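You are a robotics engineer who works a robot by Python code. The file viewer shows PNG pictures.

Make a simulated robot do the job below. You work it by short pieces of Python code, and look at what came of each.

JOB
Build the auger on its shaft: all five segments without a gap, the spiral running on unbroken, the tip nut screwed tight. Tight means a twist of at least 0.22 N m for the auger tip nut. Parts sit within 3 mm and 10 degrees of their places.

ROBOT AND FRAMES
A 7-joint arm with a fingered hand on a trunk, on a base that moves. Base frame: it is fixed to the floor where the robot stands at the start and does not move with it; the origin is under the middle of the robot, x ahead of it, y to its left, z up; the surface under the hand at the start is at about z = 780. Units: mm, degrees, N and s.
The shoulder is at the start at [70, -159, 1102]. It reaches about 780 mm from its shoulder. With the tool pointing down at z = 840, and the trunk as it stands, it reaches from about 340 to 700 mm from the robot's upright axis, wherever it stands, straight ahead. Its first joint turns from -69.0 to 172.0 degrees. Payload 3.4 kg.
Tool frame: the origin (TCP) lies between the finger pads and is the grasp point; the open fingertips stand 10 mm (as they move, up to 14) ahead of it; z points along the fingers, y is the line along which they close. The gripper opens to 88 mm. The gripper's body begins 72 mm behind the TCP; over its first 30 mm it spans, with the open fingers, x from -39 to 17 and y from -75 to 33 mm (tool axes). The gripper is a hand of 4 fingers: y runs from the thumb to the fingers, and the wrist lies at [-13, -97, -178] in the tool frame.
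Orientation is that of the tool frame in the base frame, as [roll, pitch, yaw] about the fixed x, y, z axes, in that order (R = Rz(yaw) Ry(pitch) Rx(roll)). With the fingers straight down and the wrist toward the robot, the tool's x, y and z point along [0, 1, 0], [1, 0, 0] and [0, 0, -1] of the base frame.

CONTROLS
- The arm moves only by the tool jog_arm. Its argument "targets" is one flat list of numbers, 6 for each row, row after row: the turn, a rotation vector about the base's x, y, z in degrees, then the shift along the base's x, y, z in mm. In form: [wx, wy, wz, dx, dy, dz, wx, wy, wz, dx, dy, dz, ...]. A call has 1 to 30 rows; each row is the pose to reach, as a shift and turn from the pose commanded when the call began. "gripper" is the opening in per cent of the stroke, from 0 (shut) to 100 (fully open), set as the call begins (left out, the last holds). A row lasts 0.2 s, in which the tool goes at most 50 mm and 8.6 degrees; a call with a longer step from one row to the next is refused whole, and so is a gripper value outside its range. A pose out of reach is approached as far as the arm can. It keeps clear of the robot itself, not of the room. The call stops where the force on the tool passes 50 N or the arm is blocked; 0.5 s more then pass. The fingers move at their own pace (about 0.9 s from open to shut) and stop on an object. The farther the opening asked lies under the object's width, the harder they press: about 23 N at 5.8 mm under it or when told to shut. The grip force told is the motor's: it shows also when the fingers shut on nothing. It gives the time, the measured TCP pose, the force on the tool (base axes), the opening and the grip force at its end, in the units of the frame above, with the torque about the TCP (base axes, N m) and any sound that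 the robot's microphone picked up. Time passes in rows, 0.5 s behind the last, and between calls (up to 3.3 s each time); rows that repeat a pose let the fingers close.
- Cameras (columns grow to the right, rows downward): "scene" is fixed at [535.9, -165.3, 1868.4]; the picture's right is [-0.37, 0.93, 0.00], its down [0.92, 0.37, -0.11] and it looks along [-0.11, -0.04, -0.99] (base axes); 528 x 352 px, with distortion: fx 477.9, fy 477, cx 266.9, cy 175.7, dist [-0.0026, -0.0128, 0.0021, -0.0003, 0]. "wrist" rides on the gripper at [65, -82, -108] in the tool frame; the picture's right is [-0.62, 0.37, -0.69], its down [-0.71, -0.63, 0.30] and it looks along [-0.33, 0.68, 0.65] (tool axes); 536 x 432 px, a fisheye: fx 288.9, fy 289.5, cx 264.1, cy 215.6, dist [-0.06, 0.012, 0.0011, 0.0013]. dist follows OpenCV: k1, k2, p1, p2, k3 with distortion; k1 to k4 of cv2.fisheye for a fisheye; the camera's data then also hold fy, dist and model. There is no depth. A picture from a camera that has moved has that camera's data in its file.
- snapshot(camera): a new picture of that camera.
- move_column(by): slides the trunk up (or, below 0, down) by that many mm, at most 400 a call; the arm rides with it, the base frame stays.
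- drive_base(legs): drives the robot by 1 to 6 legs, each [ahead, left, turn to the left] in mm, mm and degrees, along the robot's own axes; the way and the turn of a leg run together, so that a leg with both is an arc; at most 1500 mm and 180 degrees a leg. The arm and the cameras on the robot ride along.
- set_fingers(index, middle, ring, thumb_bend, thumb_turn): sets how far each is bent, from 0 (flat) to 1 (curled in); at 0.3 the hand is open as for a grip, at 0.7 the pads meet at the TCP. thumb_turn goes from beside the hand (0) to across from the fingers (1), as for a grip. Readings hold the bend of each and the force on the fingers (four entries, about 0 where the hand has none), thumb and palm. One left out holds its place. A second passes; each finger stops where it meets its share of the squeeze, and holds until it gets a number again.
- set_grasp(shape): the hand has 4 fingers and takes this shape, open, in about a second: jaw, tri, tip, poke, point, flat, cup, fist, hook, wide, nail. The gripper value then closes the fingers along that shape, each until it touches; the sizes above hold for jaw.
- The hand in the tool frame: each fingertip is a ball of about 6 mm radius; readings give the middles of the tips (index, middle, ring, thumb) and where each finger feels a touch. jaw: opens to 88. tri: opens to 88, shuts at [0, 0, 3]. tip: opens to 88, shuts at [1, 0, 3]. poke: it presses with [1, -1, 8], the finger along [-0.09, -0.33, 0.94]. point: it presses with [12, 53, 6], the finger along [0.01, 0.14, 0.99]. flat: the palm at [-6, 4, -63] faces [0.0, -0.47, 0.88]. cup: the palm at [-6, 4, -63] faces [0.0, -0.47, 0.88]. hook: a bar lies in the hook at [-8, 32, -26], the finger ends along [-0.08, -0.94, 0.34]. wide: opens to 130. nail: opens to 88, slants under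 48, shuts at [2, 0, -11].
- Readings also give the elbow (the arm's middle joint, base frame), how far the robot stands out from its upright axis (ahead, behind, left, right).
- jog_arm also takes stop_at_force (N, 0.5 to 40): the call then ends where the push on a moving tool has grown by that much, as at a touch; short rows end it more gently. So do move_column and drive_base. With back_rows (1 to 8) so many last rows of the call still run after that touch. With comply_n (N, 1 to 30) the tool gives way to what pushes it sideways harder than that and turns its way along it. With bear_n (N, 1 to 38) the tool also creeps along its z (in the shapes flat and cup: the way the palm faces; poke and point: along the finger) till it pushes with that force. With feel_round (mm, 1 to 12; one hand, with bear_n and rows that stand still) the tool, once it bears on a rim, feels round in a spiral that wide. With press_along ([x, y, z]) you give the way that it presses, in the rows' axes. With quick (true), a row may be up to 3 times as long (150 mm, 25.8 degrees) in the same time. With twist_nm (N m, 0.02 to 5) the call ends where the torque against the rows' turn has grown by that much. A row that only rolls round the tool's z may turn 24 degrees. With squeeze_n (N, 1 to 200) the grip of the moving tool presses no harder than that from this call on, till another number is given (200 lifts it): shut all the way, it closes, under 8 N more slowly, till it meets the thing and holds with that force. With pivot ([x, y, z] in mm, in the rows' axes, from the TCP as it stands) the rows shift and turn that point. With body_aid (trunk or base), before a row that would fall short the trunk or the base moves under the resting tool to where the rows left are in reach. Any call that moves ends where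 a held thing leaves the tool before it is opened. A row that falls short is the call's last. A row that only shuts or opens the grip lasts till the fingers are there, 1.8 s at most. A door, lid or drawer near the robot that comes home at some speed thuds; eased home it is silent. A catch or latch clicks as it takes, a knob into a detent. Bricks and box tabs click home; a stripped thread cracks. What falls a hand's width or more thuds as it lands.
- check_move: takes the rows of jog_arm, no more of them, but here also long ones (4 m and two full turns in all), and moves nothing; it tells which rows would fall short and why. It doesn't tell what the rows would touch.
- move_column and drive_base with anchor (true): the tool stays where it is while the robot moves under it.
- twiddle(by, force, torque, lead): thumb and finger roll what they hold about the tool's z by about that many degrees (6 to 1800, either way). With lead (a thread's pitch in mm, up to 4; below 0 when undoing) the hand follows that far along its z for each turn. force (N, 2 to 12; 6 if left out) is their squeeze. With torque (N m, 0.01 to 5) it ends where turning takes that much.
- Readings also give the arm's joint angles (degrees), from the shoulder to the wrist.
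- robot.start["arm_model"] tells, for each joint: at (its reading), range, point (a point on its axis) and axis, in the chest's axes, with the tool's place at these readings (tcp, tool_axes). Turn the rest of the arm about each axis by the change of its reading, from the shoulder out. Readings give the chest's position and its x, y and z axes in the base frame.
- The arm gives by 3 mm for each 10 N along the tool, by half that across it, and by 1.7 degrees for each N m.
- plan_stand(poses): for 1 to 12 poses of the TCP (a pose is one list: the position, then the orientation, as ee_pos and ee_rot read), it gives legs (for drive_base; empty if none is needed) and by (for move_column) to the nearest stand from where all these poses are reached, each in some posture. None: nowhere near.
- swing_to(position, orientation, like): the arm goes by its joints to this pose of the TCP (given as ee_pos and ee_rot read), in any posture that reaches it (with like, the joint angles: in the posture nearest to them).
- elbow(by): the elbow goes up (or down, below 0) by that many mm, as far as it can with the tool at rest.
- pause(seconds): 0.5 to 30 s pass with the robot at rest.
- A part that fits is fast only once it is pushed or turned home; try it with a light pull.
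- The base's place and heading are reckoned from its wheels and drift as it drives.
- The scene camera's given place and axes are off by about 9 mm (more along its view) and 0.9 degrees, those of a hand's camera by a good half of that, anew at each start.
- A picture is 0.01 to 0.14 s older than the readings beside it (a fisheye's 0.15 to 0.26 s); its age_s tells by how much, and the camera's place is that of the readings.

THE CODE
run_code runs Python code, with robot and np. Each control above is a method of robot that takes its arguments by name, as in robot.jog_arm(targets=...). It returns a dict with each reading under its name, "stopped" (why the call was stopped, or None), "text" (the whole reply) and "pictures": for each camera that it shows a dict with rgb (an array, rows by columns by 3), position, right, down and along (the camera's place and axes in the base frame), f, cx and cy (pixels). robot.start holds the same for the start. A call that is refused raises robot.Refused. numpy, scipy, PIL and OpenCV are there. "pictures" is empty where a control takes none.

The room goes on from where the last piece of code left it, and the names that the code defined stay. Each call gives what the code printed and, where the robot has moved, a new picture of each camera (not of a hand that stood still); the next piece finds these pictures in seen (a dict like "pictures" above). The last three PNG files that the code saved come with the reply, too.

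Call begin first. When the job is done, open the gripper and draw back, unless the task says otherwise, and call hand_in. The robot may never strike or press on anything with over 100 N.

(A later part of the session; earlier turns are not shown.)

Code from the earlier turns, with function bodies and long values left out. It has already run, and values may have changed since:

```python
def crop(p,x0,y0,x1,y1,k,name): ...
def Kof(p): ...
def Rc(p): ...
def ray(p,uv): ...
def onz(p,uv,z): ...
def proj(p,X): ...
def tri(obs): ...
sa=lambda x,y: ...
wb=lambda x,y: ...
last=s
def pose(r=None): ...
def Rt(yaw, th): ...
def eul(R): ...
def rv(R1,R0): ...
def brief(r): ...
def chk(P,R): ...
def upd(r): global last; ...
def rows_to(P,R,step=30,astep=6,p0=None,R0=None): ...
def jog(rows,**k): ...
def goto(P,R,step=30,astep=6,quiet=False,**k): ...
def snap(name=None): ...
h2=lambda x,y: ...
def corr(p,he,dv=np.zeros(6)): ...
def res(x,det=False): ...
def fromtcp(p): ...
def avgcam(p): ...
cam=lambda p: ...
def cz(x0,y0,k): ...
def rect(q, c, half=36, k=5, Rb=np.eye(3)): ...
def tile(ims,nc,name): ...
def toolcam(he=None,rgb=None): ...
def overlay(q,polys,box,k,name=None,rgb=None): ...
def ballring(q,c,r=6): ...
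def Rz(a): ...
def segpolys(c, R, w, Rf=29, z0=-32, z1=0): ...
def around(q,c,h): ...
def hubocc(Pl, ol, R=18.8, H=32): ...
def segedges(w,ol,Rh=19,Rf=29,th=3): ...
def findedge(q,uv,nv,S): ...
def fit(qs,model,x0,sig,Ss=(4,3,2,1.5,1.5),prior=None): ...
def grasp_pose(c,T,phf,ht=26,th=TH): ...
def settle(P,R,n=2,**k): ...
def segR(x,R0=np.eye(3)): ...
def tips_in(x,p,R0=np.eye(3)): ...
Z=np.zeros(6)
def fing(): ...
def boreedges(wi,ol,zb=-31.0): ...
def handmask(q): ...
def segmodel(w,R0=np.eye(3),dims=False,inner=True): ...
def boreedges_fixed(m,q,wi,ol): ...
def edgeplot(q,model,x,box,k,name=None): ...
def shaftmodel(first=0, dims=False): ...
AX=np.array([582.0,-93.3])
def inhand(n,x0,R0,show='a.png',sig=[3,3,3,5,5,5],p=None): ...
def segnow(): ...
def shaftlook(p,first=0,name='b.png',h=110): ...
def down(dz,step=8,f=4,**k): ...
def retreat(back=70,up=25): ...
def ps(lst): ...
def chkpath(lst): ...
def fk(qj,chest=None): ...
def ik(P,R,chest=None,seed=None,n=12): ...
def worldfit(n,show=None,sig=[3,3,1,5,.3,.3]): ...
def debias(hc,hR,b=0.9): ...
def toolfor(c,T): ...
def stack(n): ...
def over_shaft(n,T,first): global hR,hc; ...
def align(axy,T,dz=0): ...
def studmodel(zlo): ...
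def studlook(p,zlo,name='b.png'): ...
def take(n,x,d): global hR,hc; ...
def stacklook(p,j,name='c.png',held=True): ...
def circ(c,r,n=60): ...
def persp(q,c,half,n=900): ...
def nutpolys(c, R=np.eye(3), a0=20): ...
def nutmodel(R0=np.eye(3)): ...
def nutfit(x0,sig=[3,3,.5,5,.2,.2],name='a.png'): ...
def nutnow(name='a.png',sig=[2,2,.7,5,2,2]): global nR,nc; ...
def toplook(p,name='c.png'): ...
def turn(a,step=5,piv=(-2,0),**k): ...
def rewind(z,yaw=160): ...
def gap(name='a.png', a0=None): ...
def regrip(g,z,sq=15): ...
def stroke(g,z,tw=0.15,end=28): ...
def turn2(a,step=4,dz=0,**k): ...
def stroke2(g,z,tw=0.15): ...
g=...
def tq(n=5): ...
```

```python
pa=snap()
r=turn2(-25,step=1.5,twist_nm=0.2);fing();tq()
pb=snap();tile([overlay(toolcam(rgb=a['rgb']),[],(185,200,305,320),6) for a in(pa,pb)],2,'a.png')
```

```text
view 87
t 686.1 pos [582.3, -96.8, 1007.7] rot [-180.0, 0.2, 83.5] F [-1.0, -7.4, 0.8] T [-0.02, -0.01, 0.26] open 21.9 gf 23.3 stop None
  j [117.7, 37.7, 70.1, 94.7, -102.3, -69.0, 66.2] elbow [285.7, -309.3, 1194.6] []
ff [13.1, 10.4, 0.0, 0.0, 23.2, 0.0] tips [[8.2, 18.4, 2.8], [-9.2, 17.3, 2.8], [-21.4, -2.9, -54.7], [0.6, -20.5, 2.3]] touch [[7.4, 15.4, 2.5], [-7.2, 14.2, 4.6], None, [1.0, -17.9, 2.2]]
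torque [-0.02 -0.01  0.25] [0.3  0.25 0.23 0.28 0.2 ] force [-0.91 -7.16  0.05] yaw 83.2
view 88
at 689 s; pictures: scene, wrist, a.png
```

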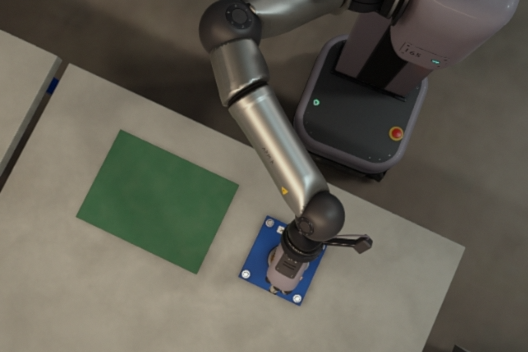

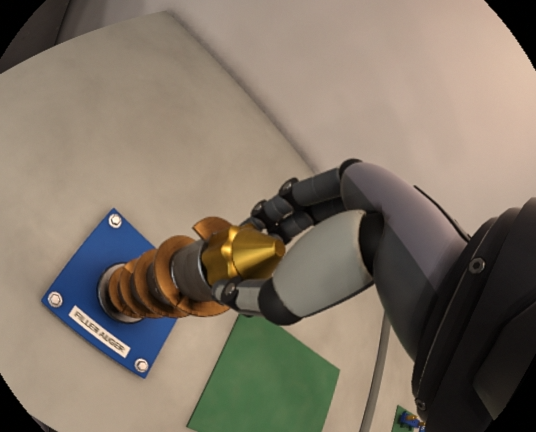

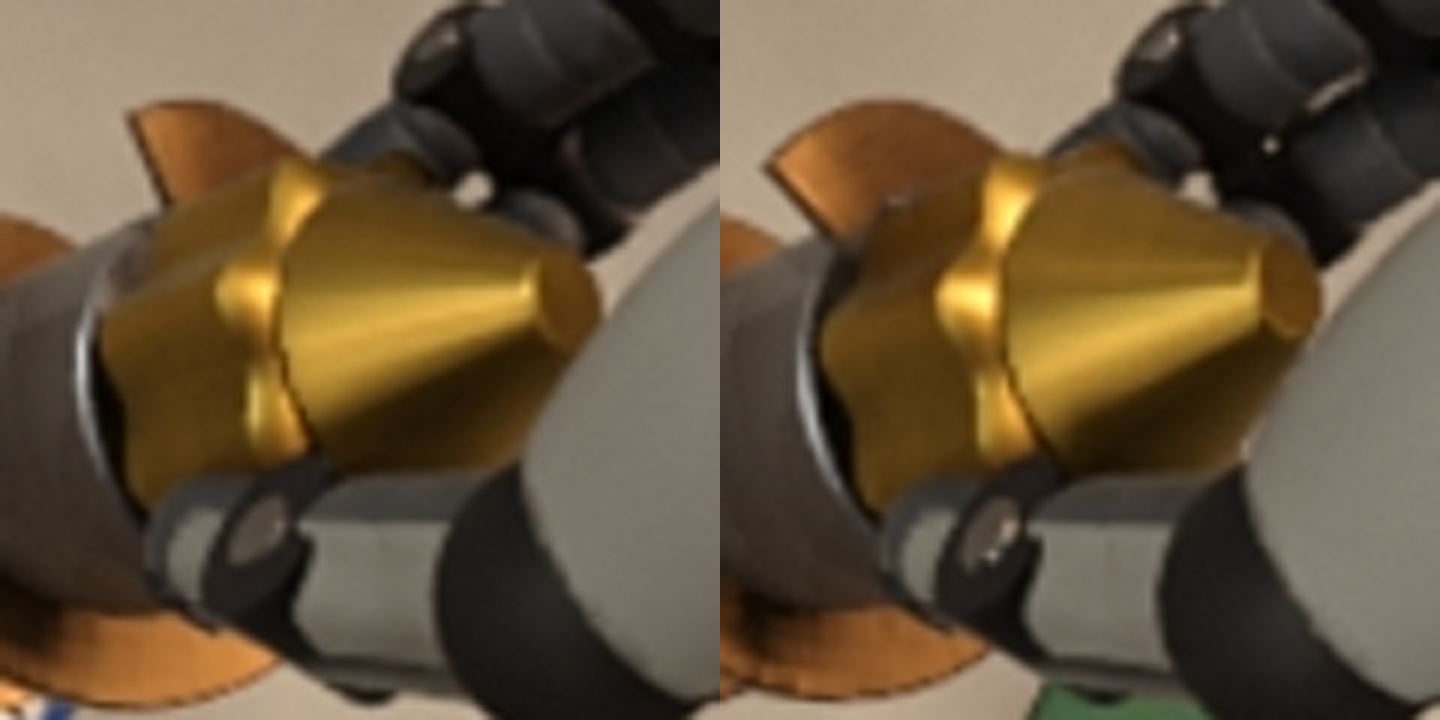

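```python
n=14;r=jog([[0,0,-20*i/n,0,-1.5*i/n,0] for i in range(1,n+1)],twist_nm=0.15);print(r['text']);tq(6)
pc=snap();tile([overlay(toolcam(rgb=a['rgb']),[],(185,200,305,320),6) for a in(pb,pc)],2,'a.png')
```

```text
time: 694.3
ee_pos: [582.7, -95.8, 1007.4]
ee_rot: [179.9, 0.1, 63.8]
contact_force: [-1.5, -4.8, 0.4]
ft_torque: [-0.01, -0.01, 0.34]
opening: 21.4
gripper_force: 23.6
shape: tri
bend: [0.59, 0.61, 1.0, 0.6, 1.0]
finger forces: [13.7, 8.3, 0.0, 0.0, 23.2, 0.1]
fingertips: [[8.0, 18.2, 3.9], [-9.0, 15.9, 3.1], [-21.4, -2.9, -54.7], [-0.3, -20.9, 2.4]]
touch: [[6.2, 14.0, 4.2], [-7.3, 12.3, 2.6], -, [-0.6, -17.8, 2.2]]
joint angles: [118.7, 31.5, 68.3, 91.5, -103.2, -79.6, 85.7]
elbow: [295.8, -283.8, 1203.8]
joints allow a turn about the tool's z of: [80.0, -140.0]
trunk travel left (down, up): [-715.0, 125.0]
robot x, y, heading: [-1.0, 1.0, 0.1]
stands out: [625.0, 225.0, 226.0, 358.0]
chest position: [0.5, -3.3, 1092.0]
chest axes: [[1.0, 0.0, -0.0003], [0.0, 1.0, 0.0019], [0.0003, -0.0019, 1.0]]
stops so far: 1
torque [-0.01 -0.02  0.3 ] [0.31 0.3  0.32 0.31 0.29 0.25] force [-2.49 -4.27  0.07] yaw 63.5
view 89
at 698 s; pictures: scene, wrist, a.png
```

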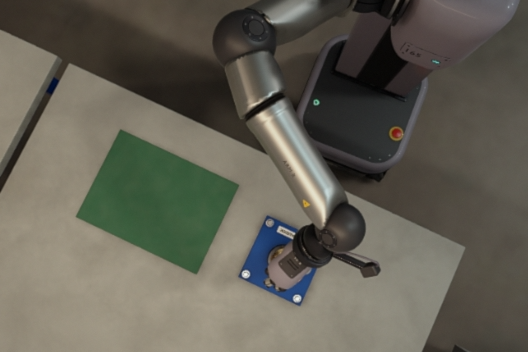

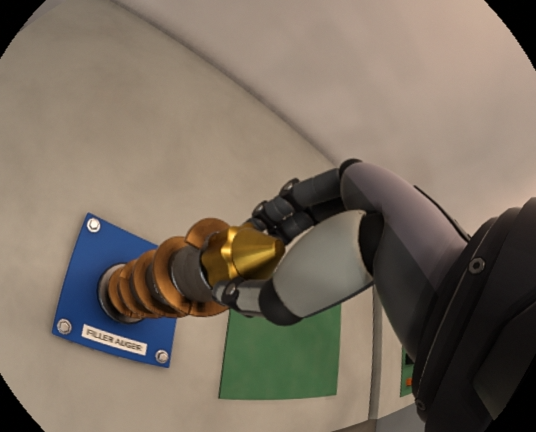

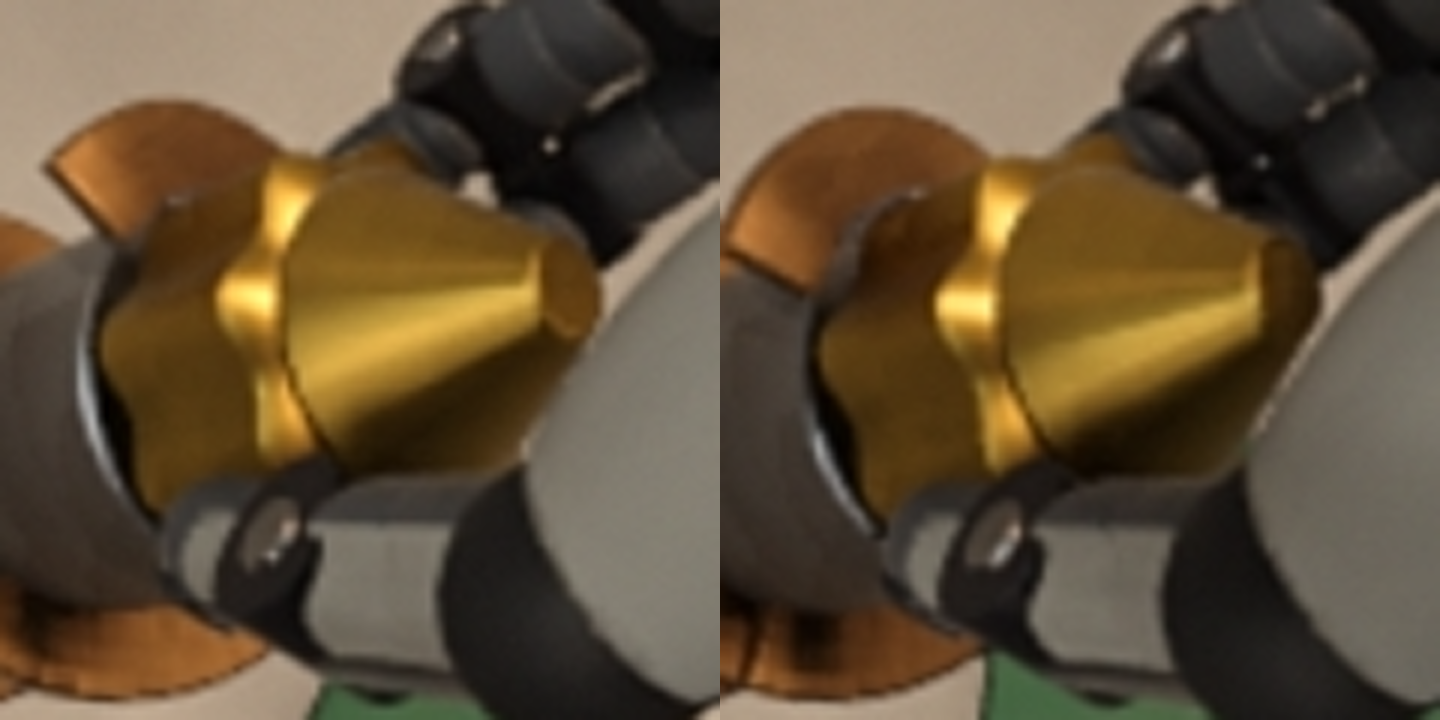

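```python
r=jog([Z]*5,gripper=75);brief(r)
r=jog([[0,0,0,0,0,d] for d in(5,15,30,50,70)],stop_at_force=6);brief(r)
r=goto([490,-190,1060],Rt(60,25),step=25);print(last['joint angles'])
print(chkpath([([470,-200,930],Rt(55,60)),([560,-250,930],Rt(110,60))]))
def finalview(name):
    p=snap();q=cam(p);b=around(q,[*AX,935],125)
    tile([overlay(q,[],b,3.4),overlay(q,stack(5),b,3.4)],2,name);return p
r=goto([470,-200,930],Rt(55,60),step=25);print(last['joint angles'],last['elbow']);p1=finalview('a.png')
```

```text
t 700.9 pos [582.5, -95.7, 1007.5] rot [-180.0, 0.1, 63.8] F [-0.6, -0.6, 0.5] T [-0.02, -0.01, 0.0] open 68.5 gf 0.1 stop None
t 704.6 pos [584.3, -93.8, 1078.4] rot [-179.9, 0.0, 63.1] F [0.1, 0.1, -0.4] T [0.0, -0.01, 0.0] open 68.5 gf 0.0 stop None
t 706.8 pos [488.2, -189.3, 1060.8] rot [179.6, -24.7, 60.0] F [-0.3, -0.3, -0.7] T [0.01, 0.01, 0.01] open 68.5 gf 0.1 stop None
[129.8, 72.7, 71.9, 123.6, -104.0, -73.3, 91.4]
every row is in reach
t 708.7 pos [470.2, -200.0, 927.5] rot [-179.6, -60.0, 54.8] F [-0.2, 0.3, 0.8] T [0.01, 0.02, 0.03] open 68.5 gf 0.1 stop None
[114.4, 97.5, 47.5, 135.3, -164.2, -28.2, 137.7] [64.2, -439.9, 1065.7]
view 90
at 709 s; pictures: scene, wrist, a.png
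```

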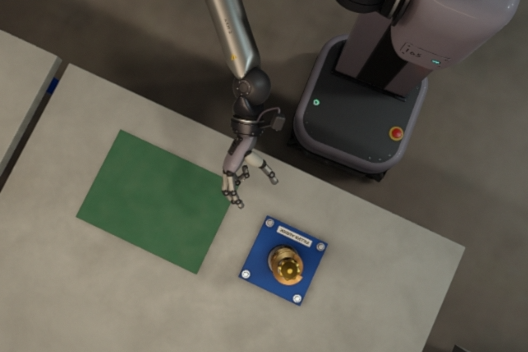

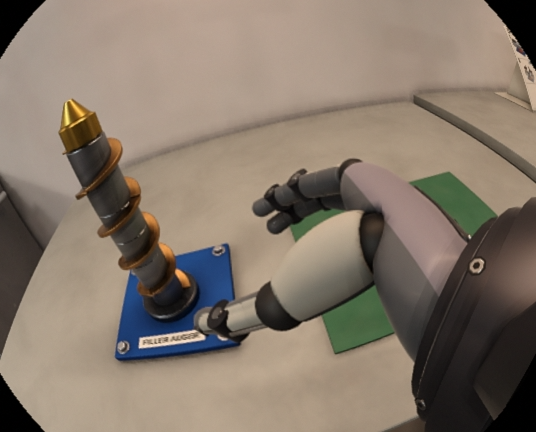

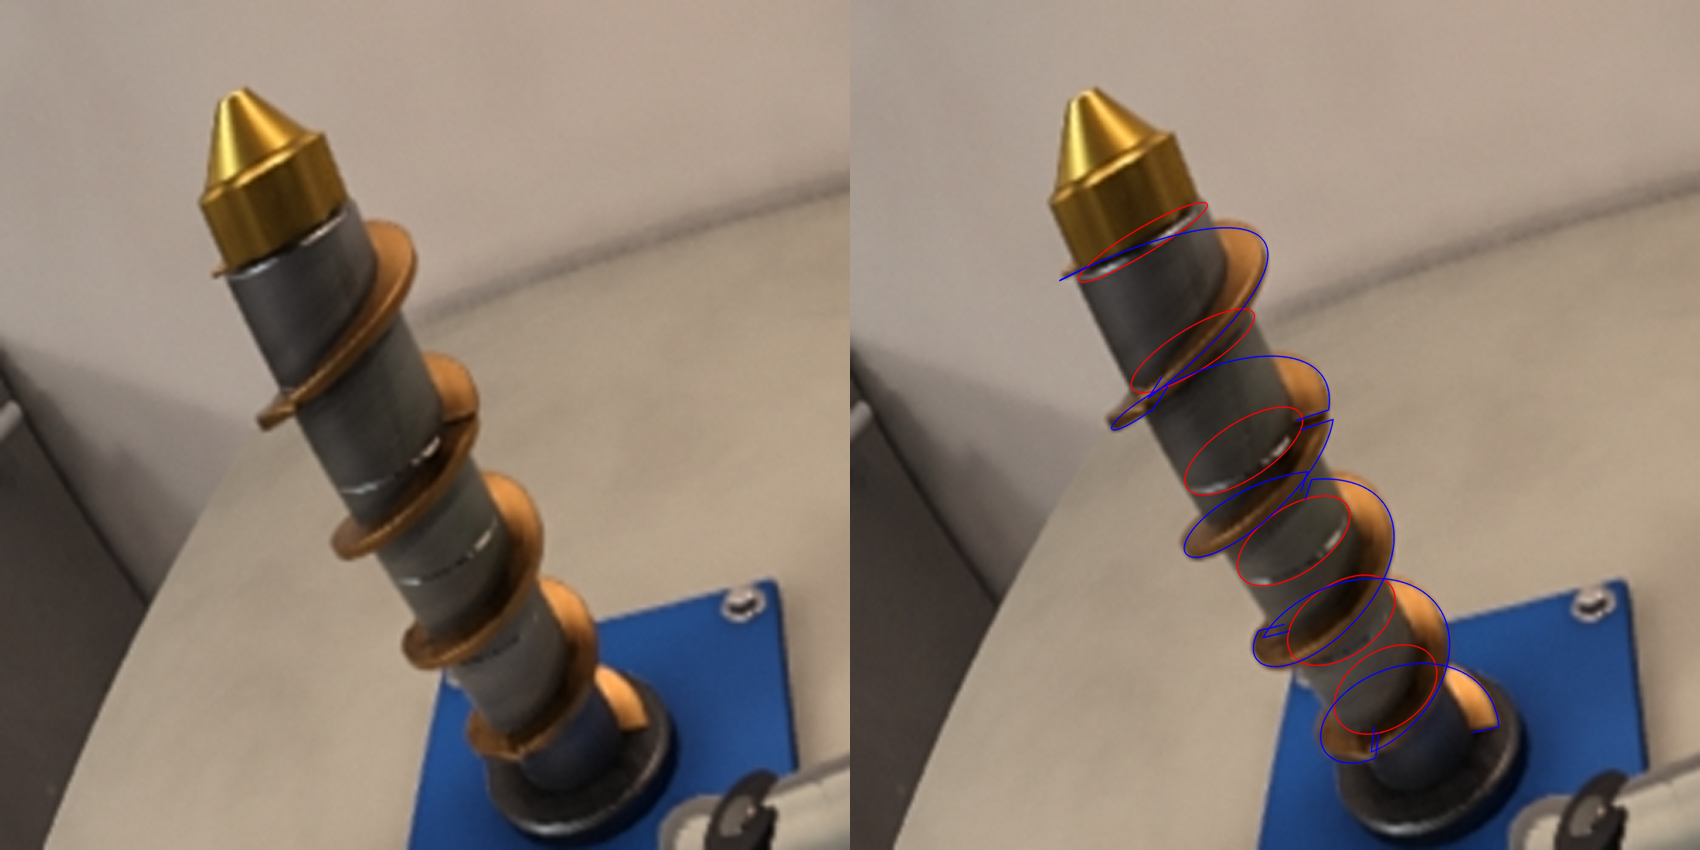

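```python
path=[([500,-240,980],Rt(80,35)),([620,-240,980],Rt(125,20)),([690,-170,960],Rt(160,10))]
c=chkpath(path);print(c)
if c.startswith('every'):
    for P,R in path: r=goto(P,R,step=25);print(last['joint angles'],'leant' in r['text'])
    p2=finalview('a.png')
```

```text
would fall short: row 3 (row 3: the arm is stretched; short by 74.0 mm and 27.0 degrees; no clear posture reaches the last pose from here; it does with the base 200.0 mm ahead and 0.0 to the left; with body_aid the robot looks for a place from which the rows are in reach)
at 709 s; pictures: scene, wrist
```

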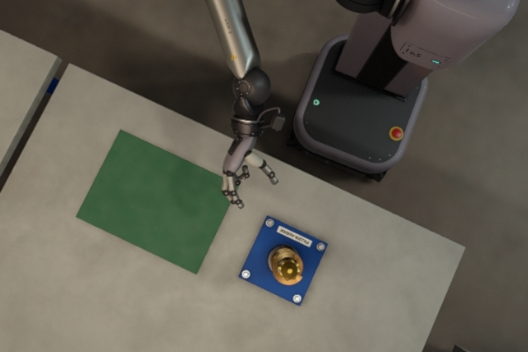

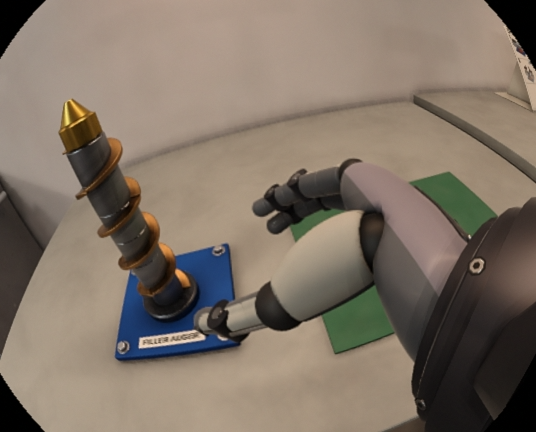

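```python
path=[([500,-240,980],Rt(80,35)),([600,-215,945],Rt(128,42))]
c=chkpath(path);print(c)
if c.startswith('every'):
    for P,R in path: r=goto(P,R,step=25);print(last['joint angles'],'leant' in r['text'])
    p2=finalview('a.png')
    q=cam(p2);t=fit([q],nutmodel(),[*AX,1032,0,0,0],[2,2,2,20,.2,.2])
    r=goto([520,-270,1020],Rt(90,30),step=25)
    r=goto([460,-300,1100],Rt(75,25),step=25,gripper=100);print(r['text'])
```

```text
every row is in reach
t 710.9 pos [500.3, -240.5, 979.6] rot [-179.6, -35.2, 79.7] F [-0.4, 0.6, -0.4] T [-0.03, 0.0, -0.01] open 68.5 gf 0.1 stop None
[114.7, 87.0, 70.0, 113.5, -85.8, -44.8, 48.1] False
t 713.5 pos [600.1, -213.7, 944.2] rot [179.8, -42.1, 128.1] F [0.0, 0.3, 0.7] T [0.01, 0.0, -0.01] open 68.5 gf 0.0 stop None
[89.3, 29.9, 79.5, 15.6, -26.1, -91.1, -39.1] False
view 91
t 716.0 pos [521.1, -271.0, 1021.8] rot [179.4, -29.8, 90.4] F [0.4, 0.2, 0.7] T [-0.01, -0.01, -0.02] open 68.5 gf 0.0 stop None
t 717.6 pos [458.1, -300.3, 1099.4] rot [-179.5, -25.2, 74.8] F [0.0, 0.5, 0.9] T [-0.04, -0.03, 0.02] open 85.8 gf 0.0 stop None
time: 717.6
ee_pos: [458.1, -300.3, 1099.4]
ee_rot: [-179.5, -25.2, 74.8]
contact_force: [0.0, 0.5, 0.9]
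ft_torque: [-0.04, -0.03, 0.02]
opening: 85.8
gripper_force: 0.0
shape: tri
bend: [0.31, 0.3, 0.95, 0.3, 0.97]
finger forces: [0.1, 0.0, 0.1, 0.1, 0.0, 0.1]
fingertips: [[6.8, 49.0, 2.1], [-8.0, 50.2, 3.0], [-21.2, -6.3, -45.9], [0.4, -50.1, 1.0]]
joint angles: [139.4, 88.2, 71.7, 109.8, -84.2, -75.7, 47.3]
elbow: [100.0, -435.4, 1111.4]
joints allow a turn about the tool's z of: [140.0, -130.0]
trunk travel left (down, up): [-714.0, 126.0]
robot x, y, heading: [-1.0, 1.0, 0.1]
stands out: [518.0, 225.0, 226.0, 499.0]
chest position: [0.3, -2.2, 1089.9]
chest axes: [[1.0, 0.0, 0.0], [0.0, 1.0, 0.0018], [0.0, -0.0018, 1.0]]
stops so far: 1
at 718 s; pictures: scene, wrist, a.png
```

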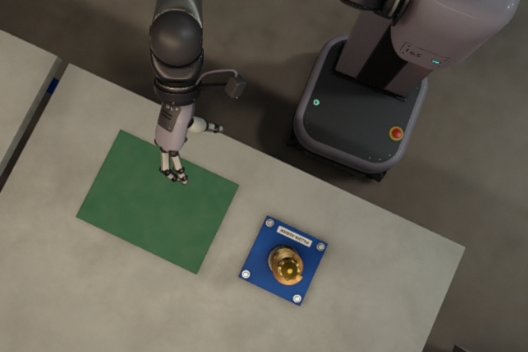

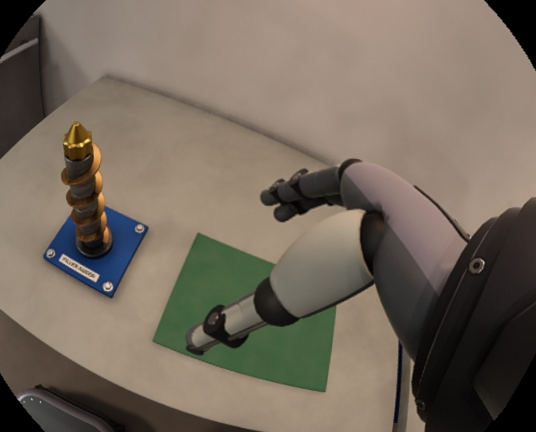

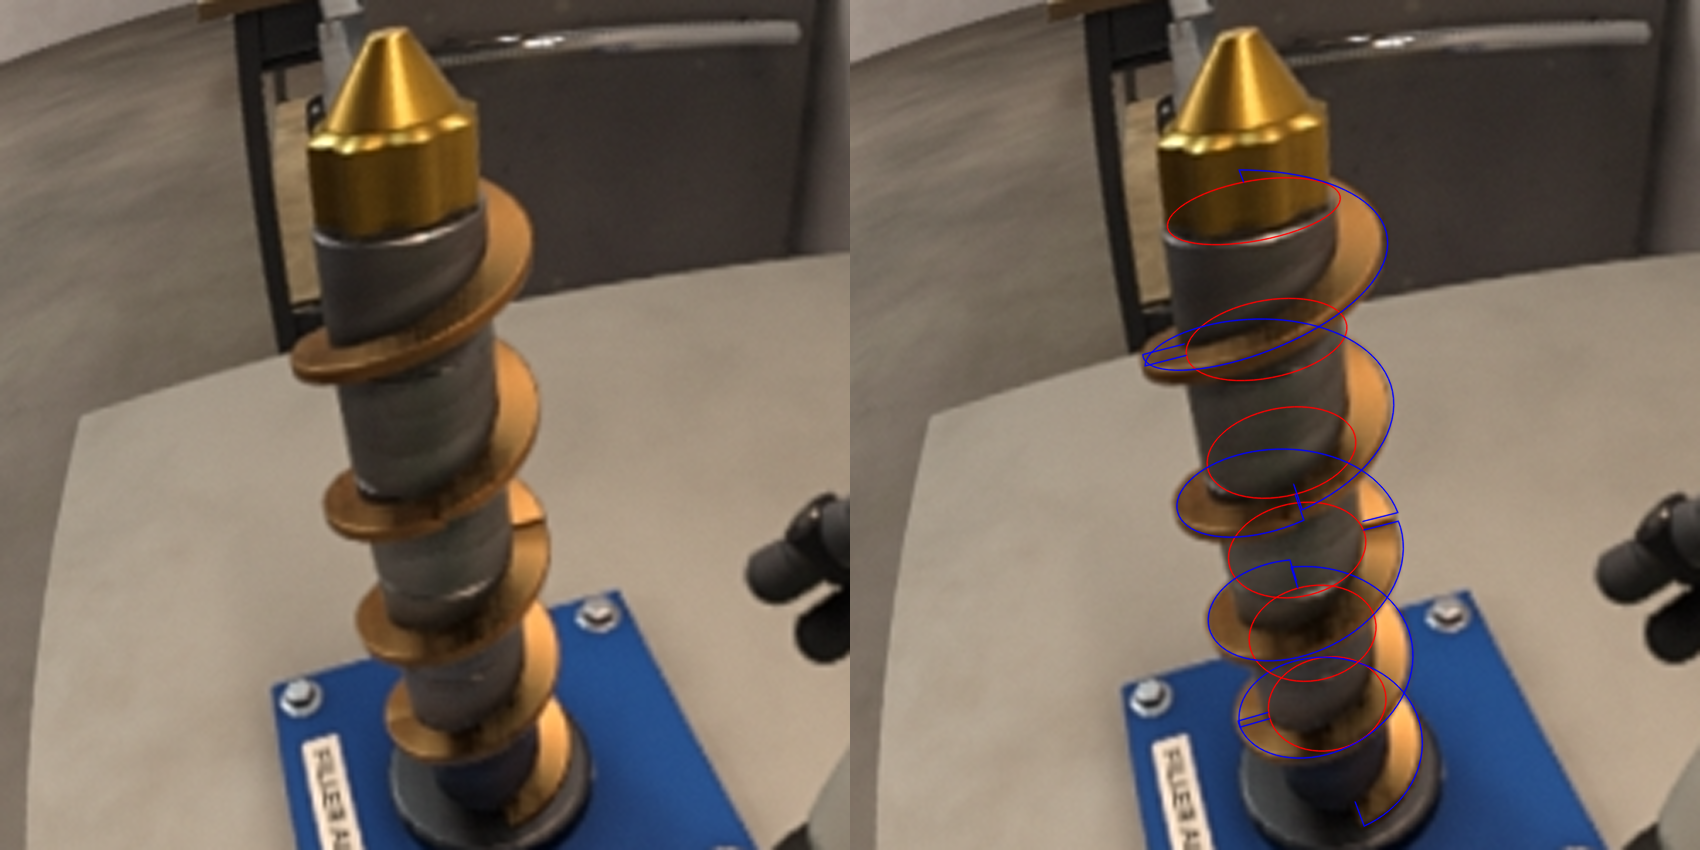

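Request:
hand_in()

```text
Handed in.
```

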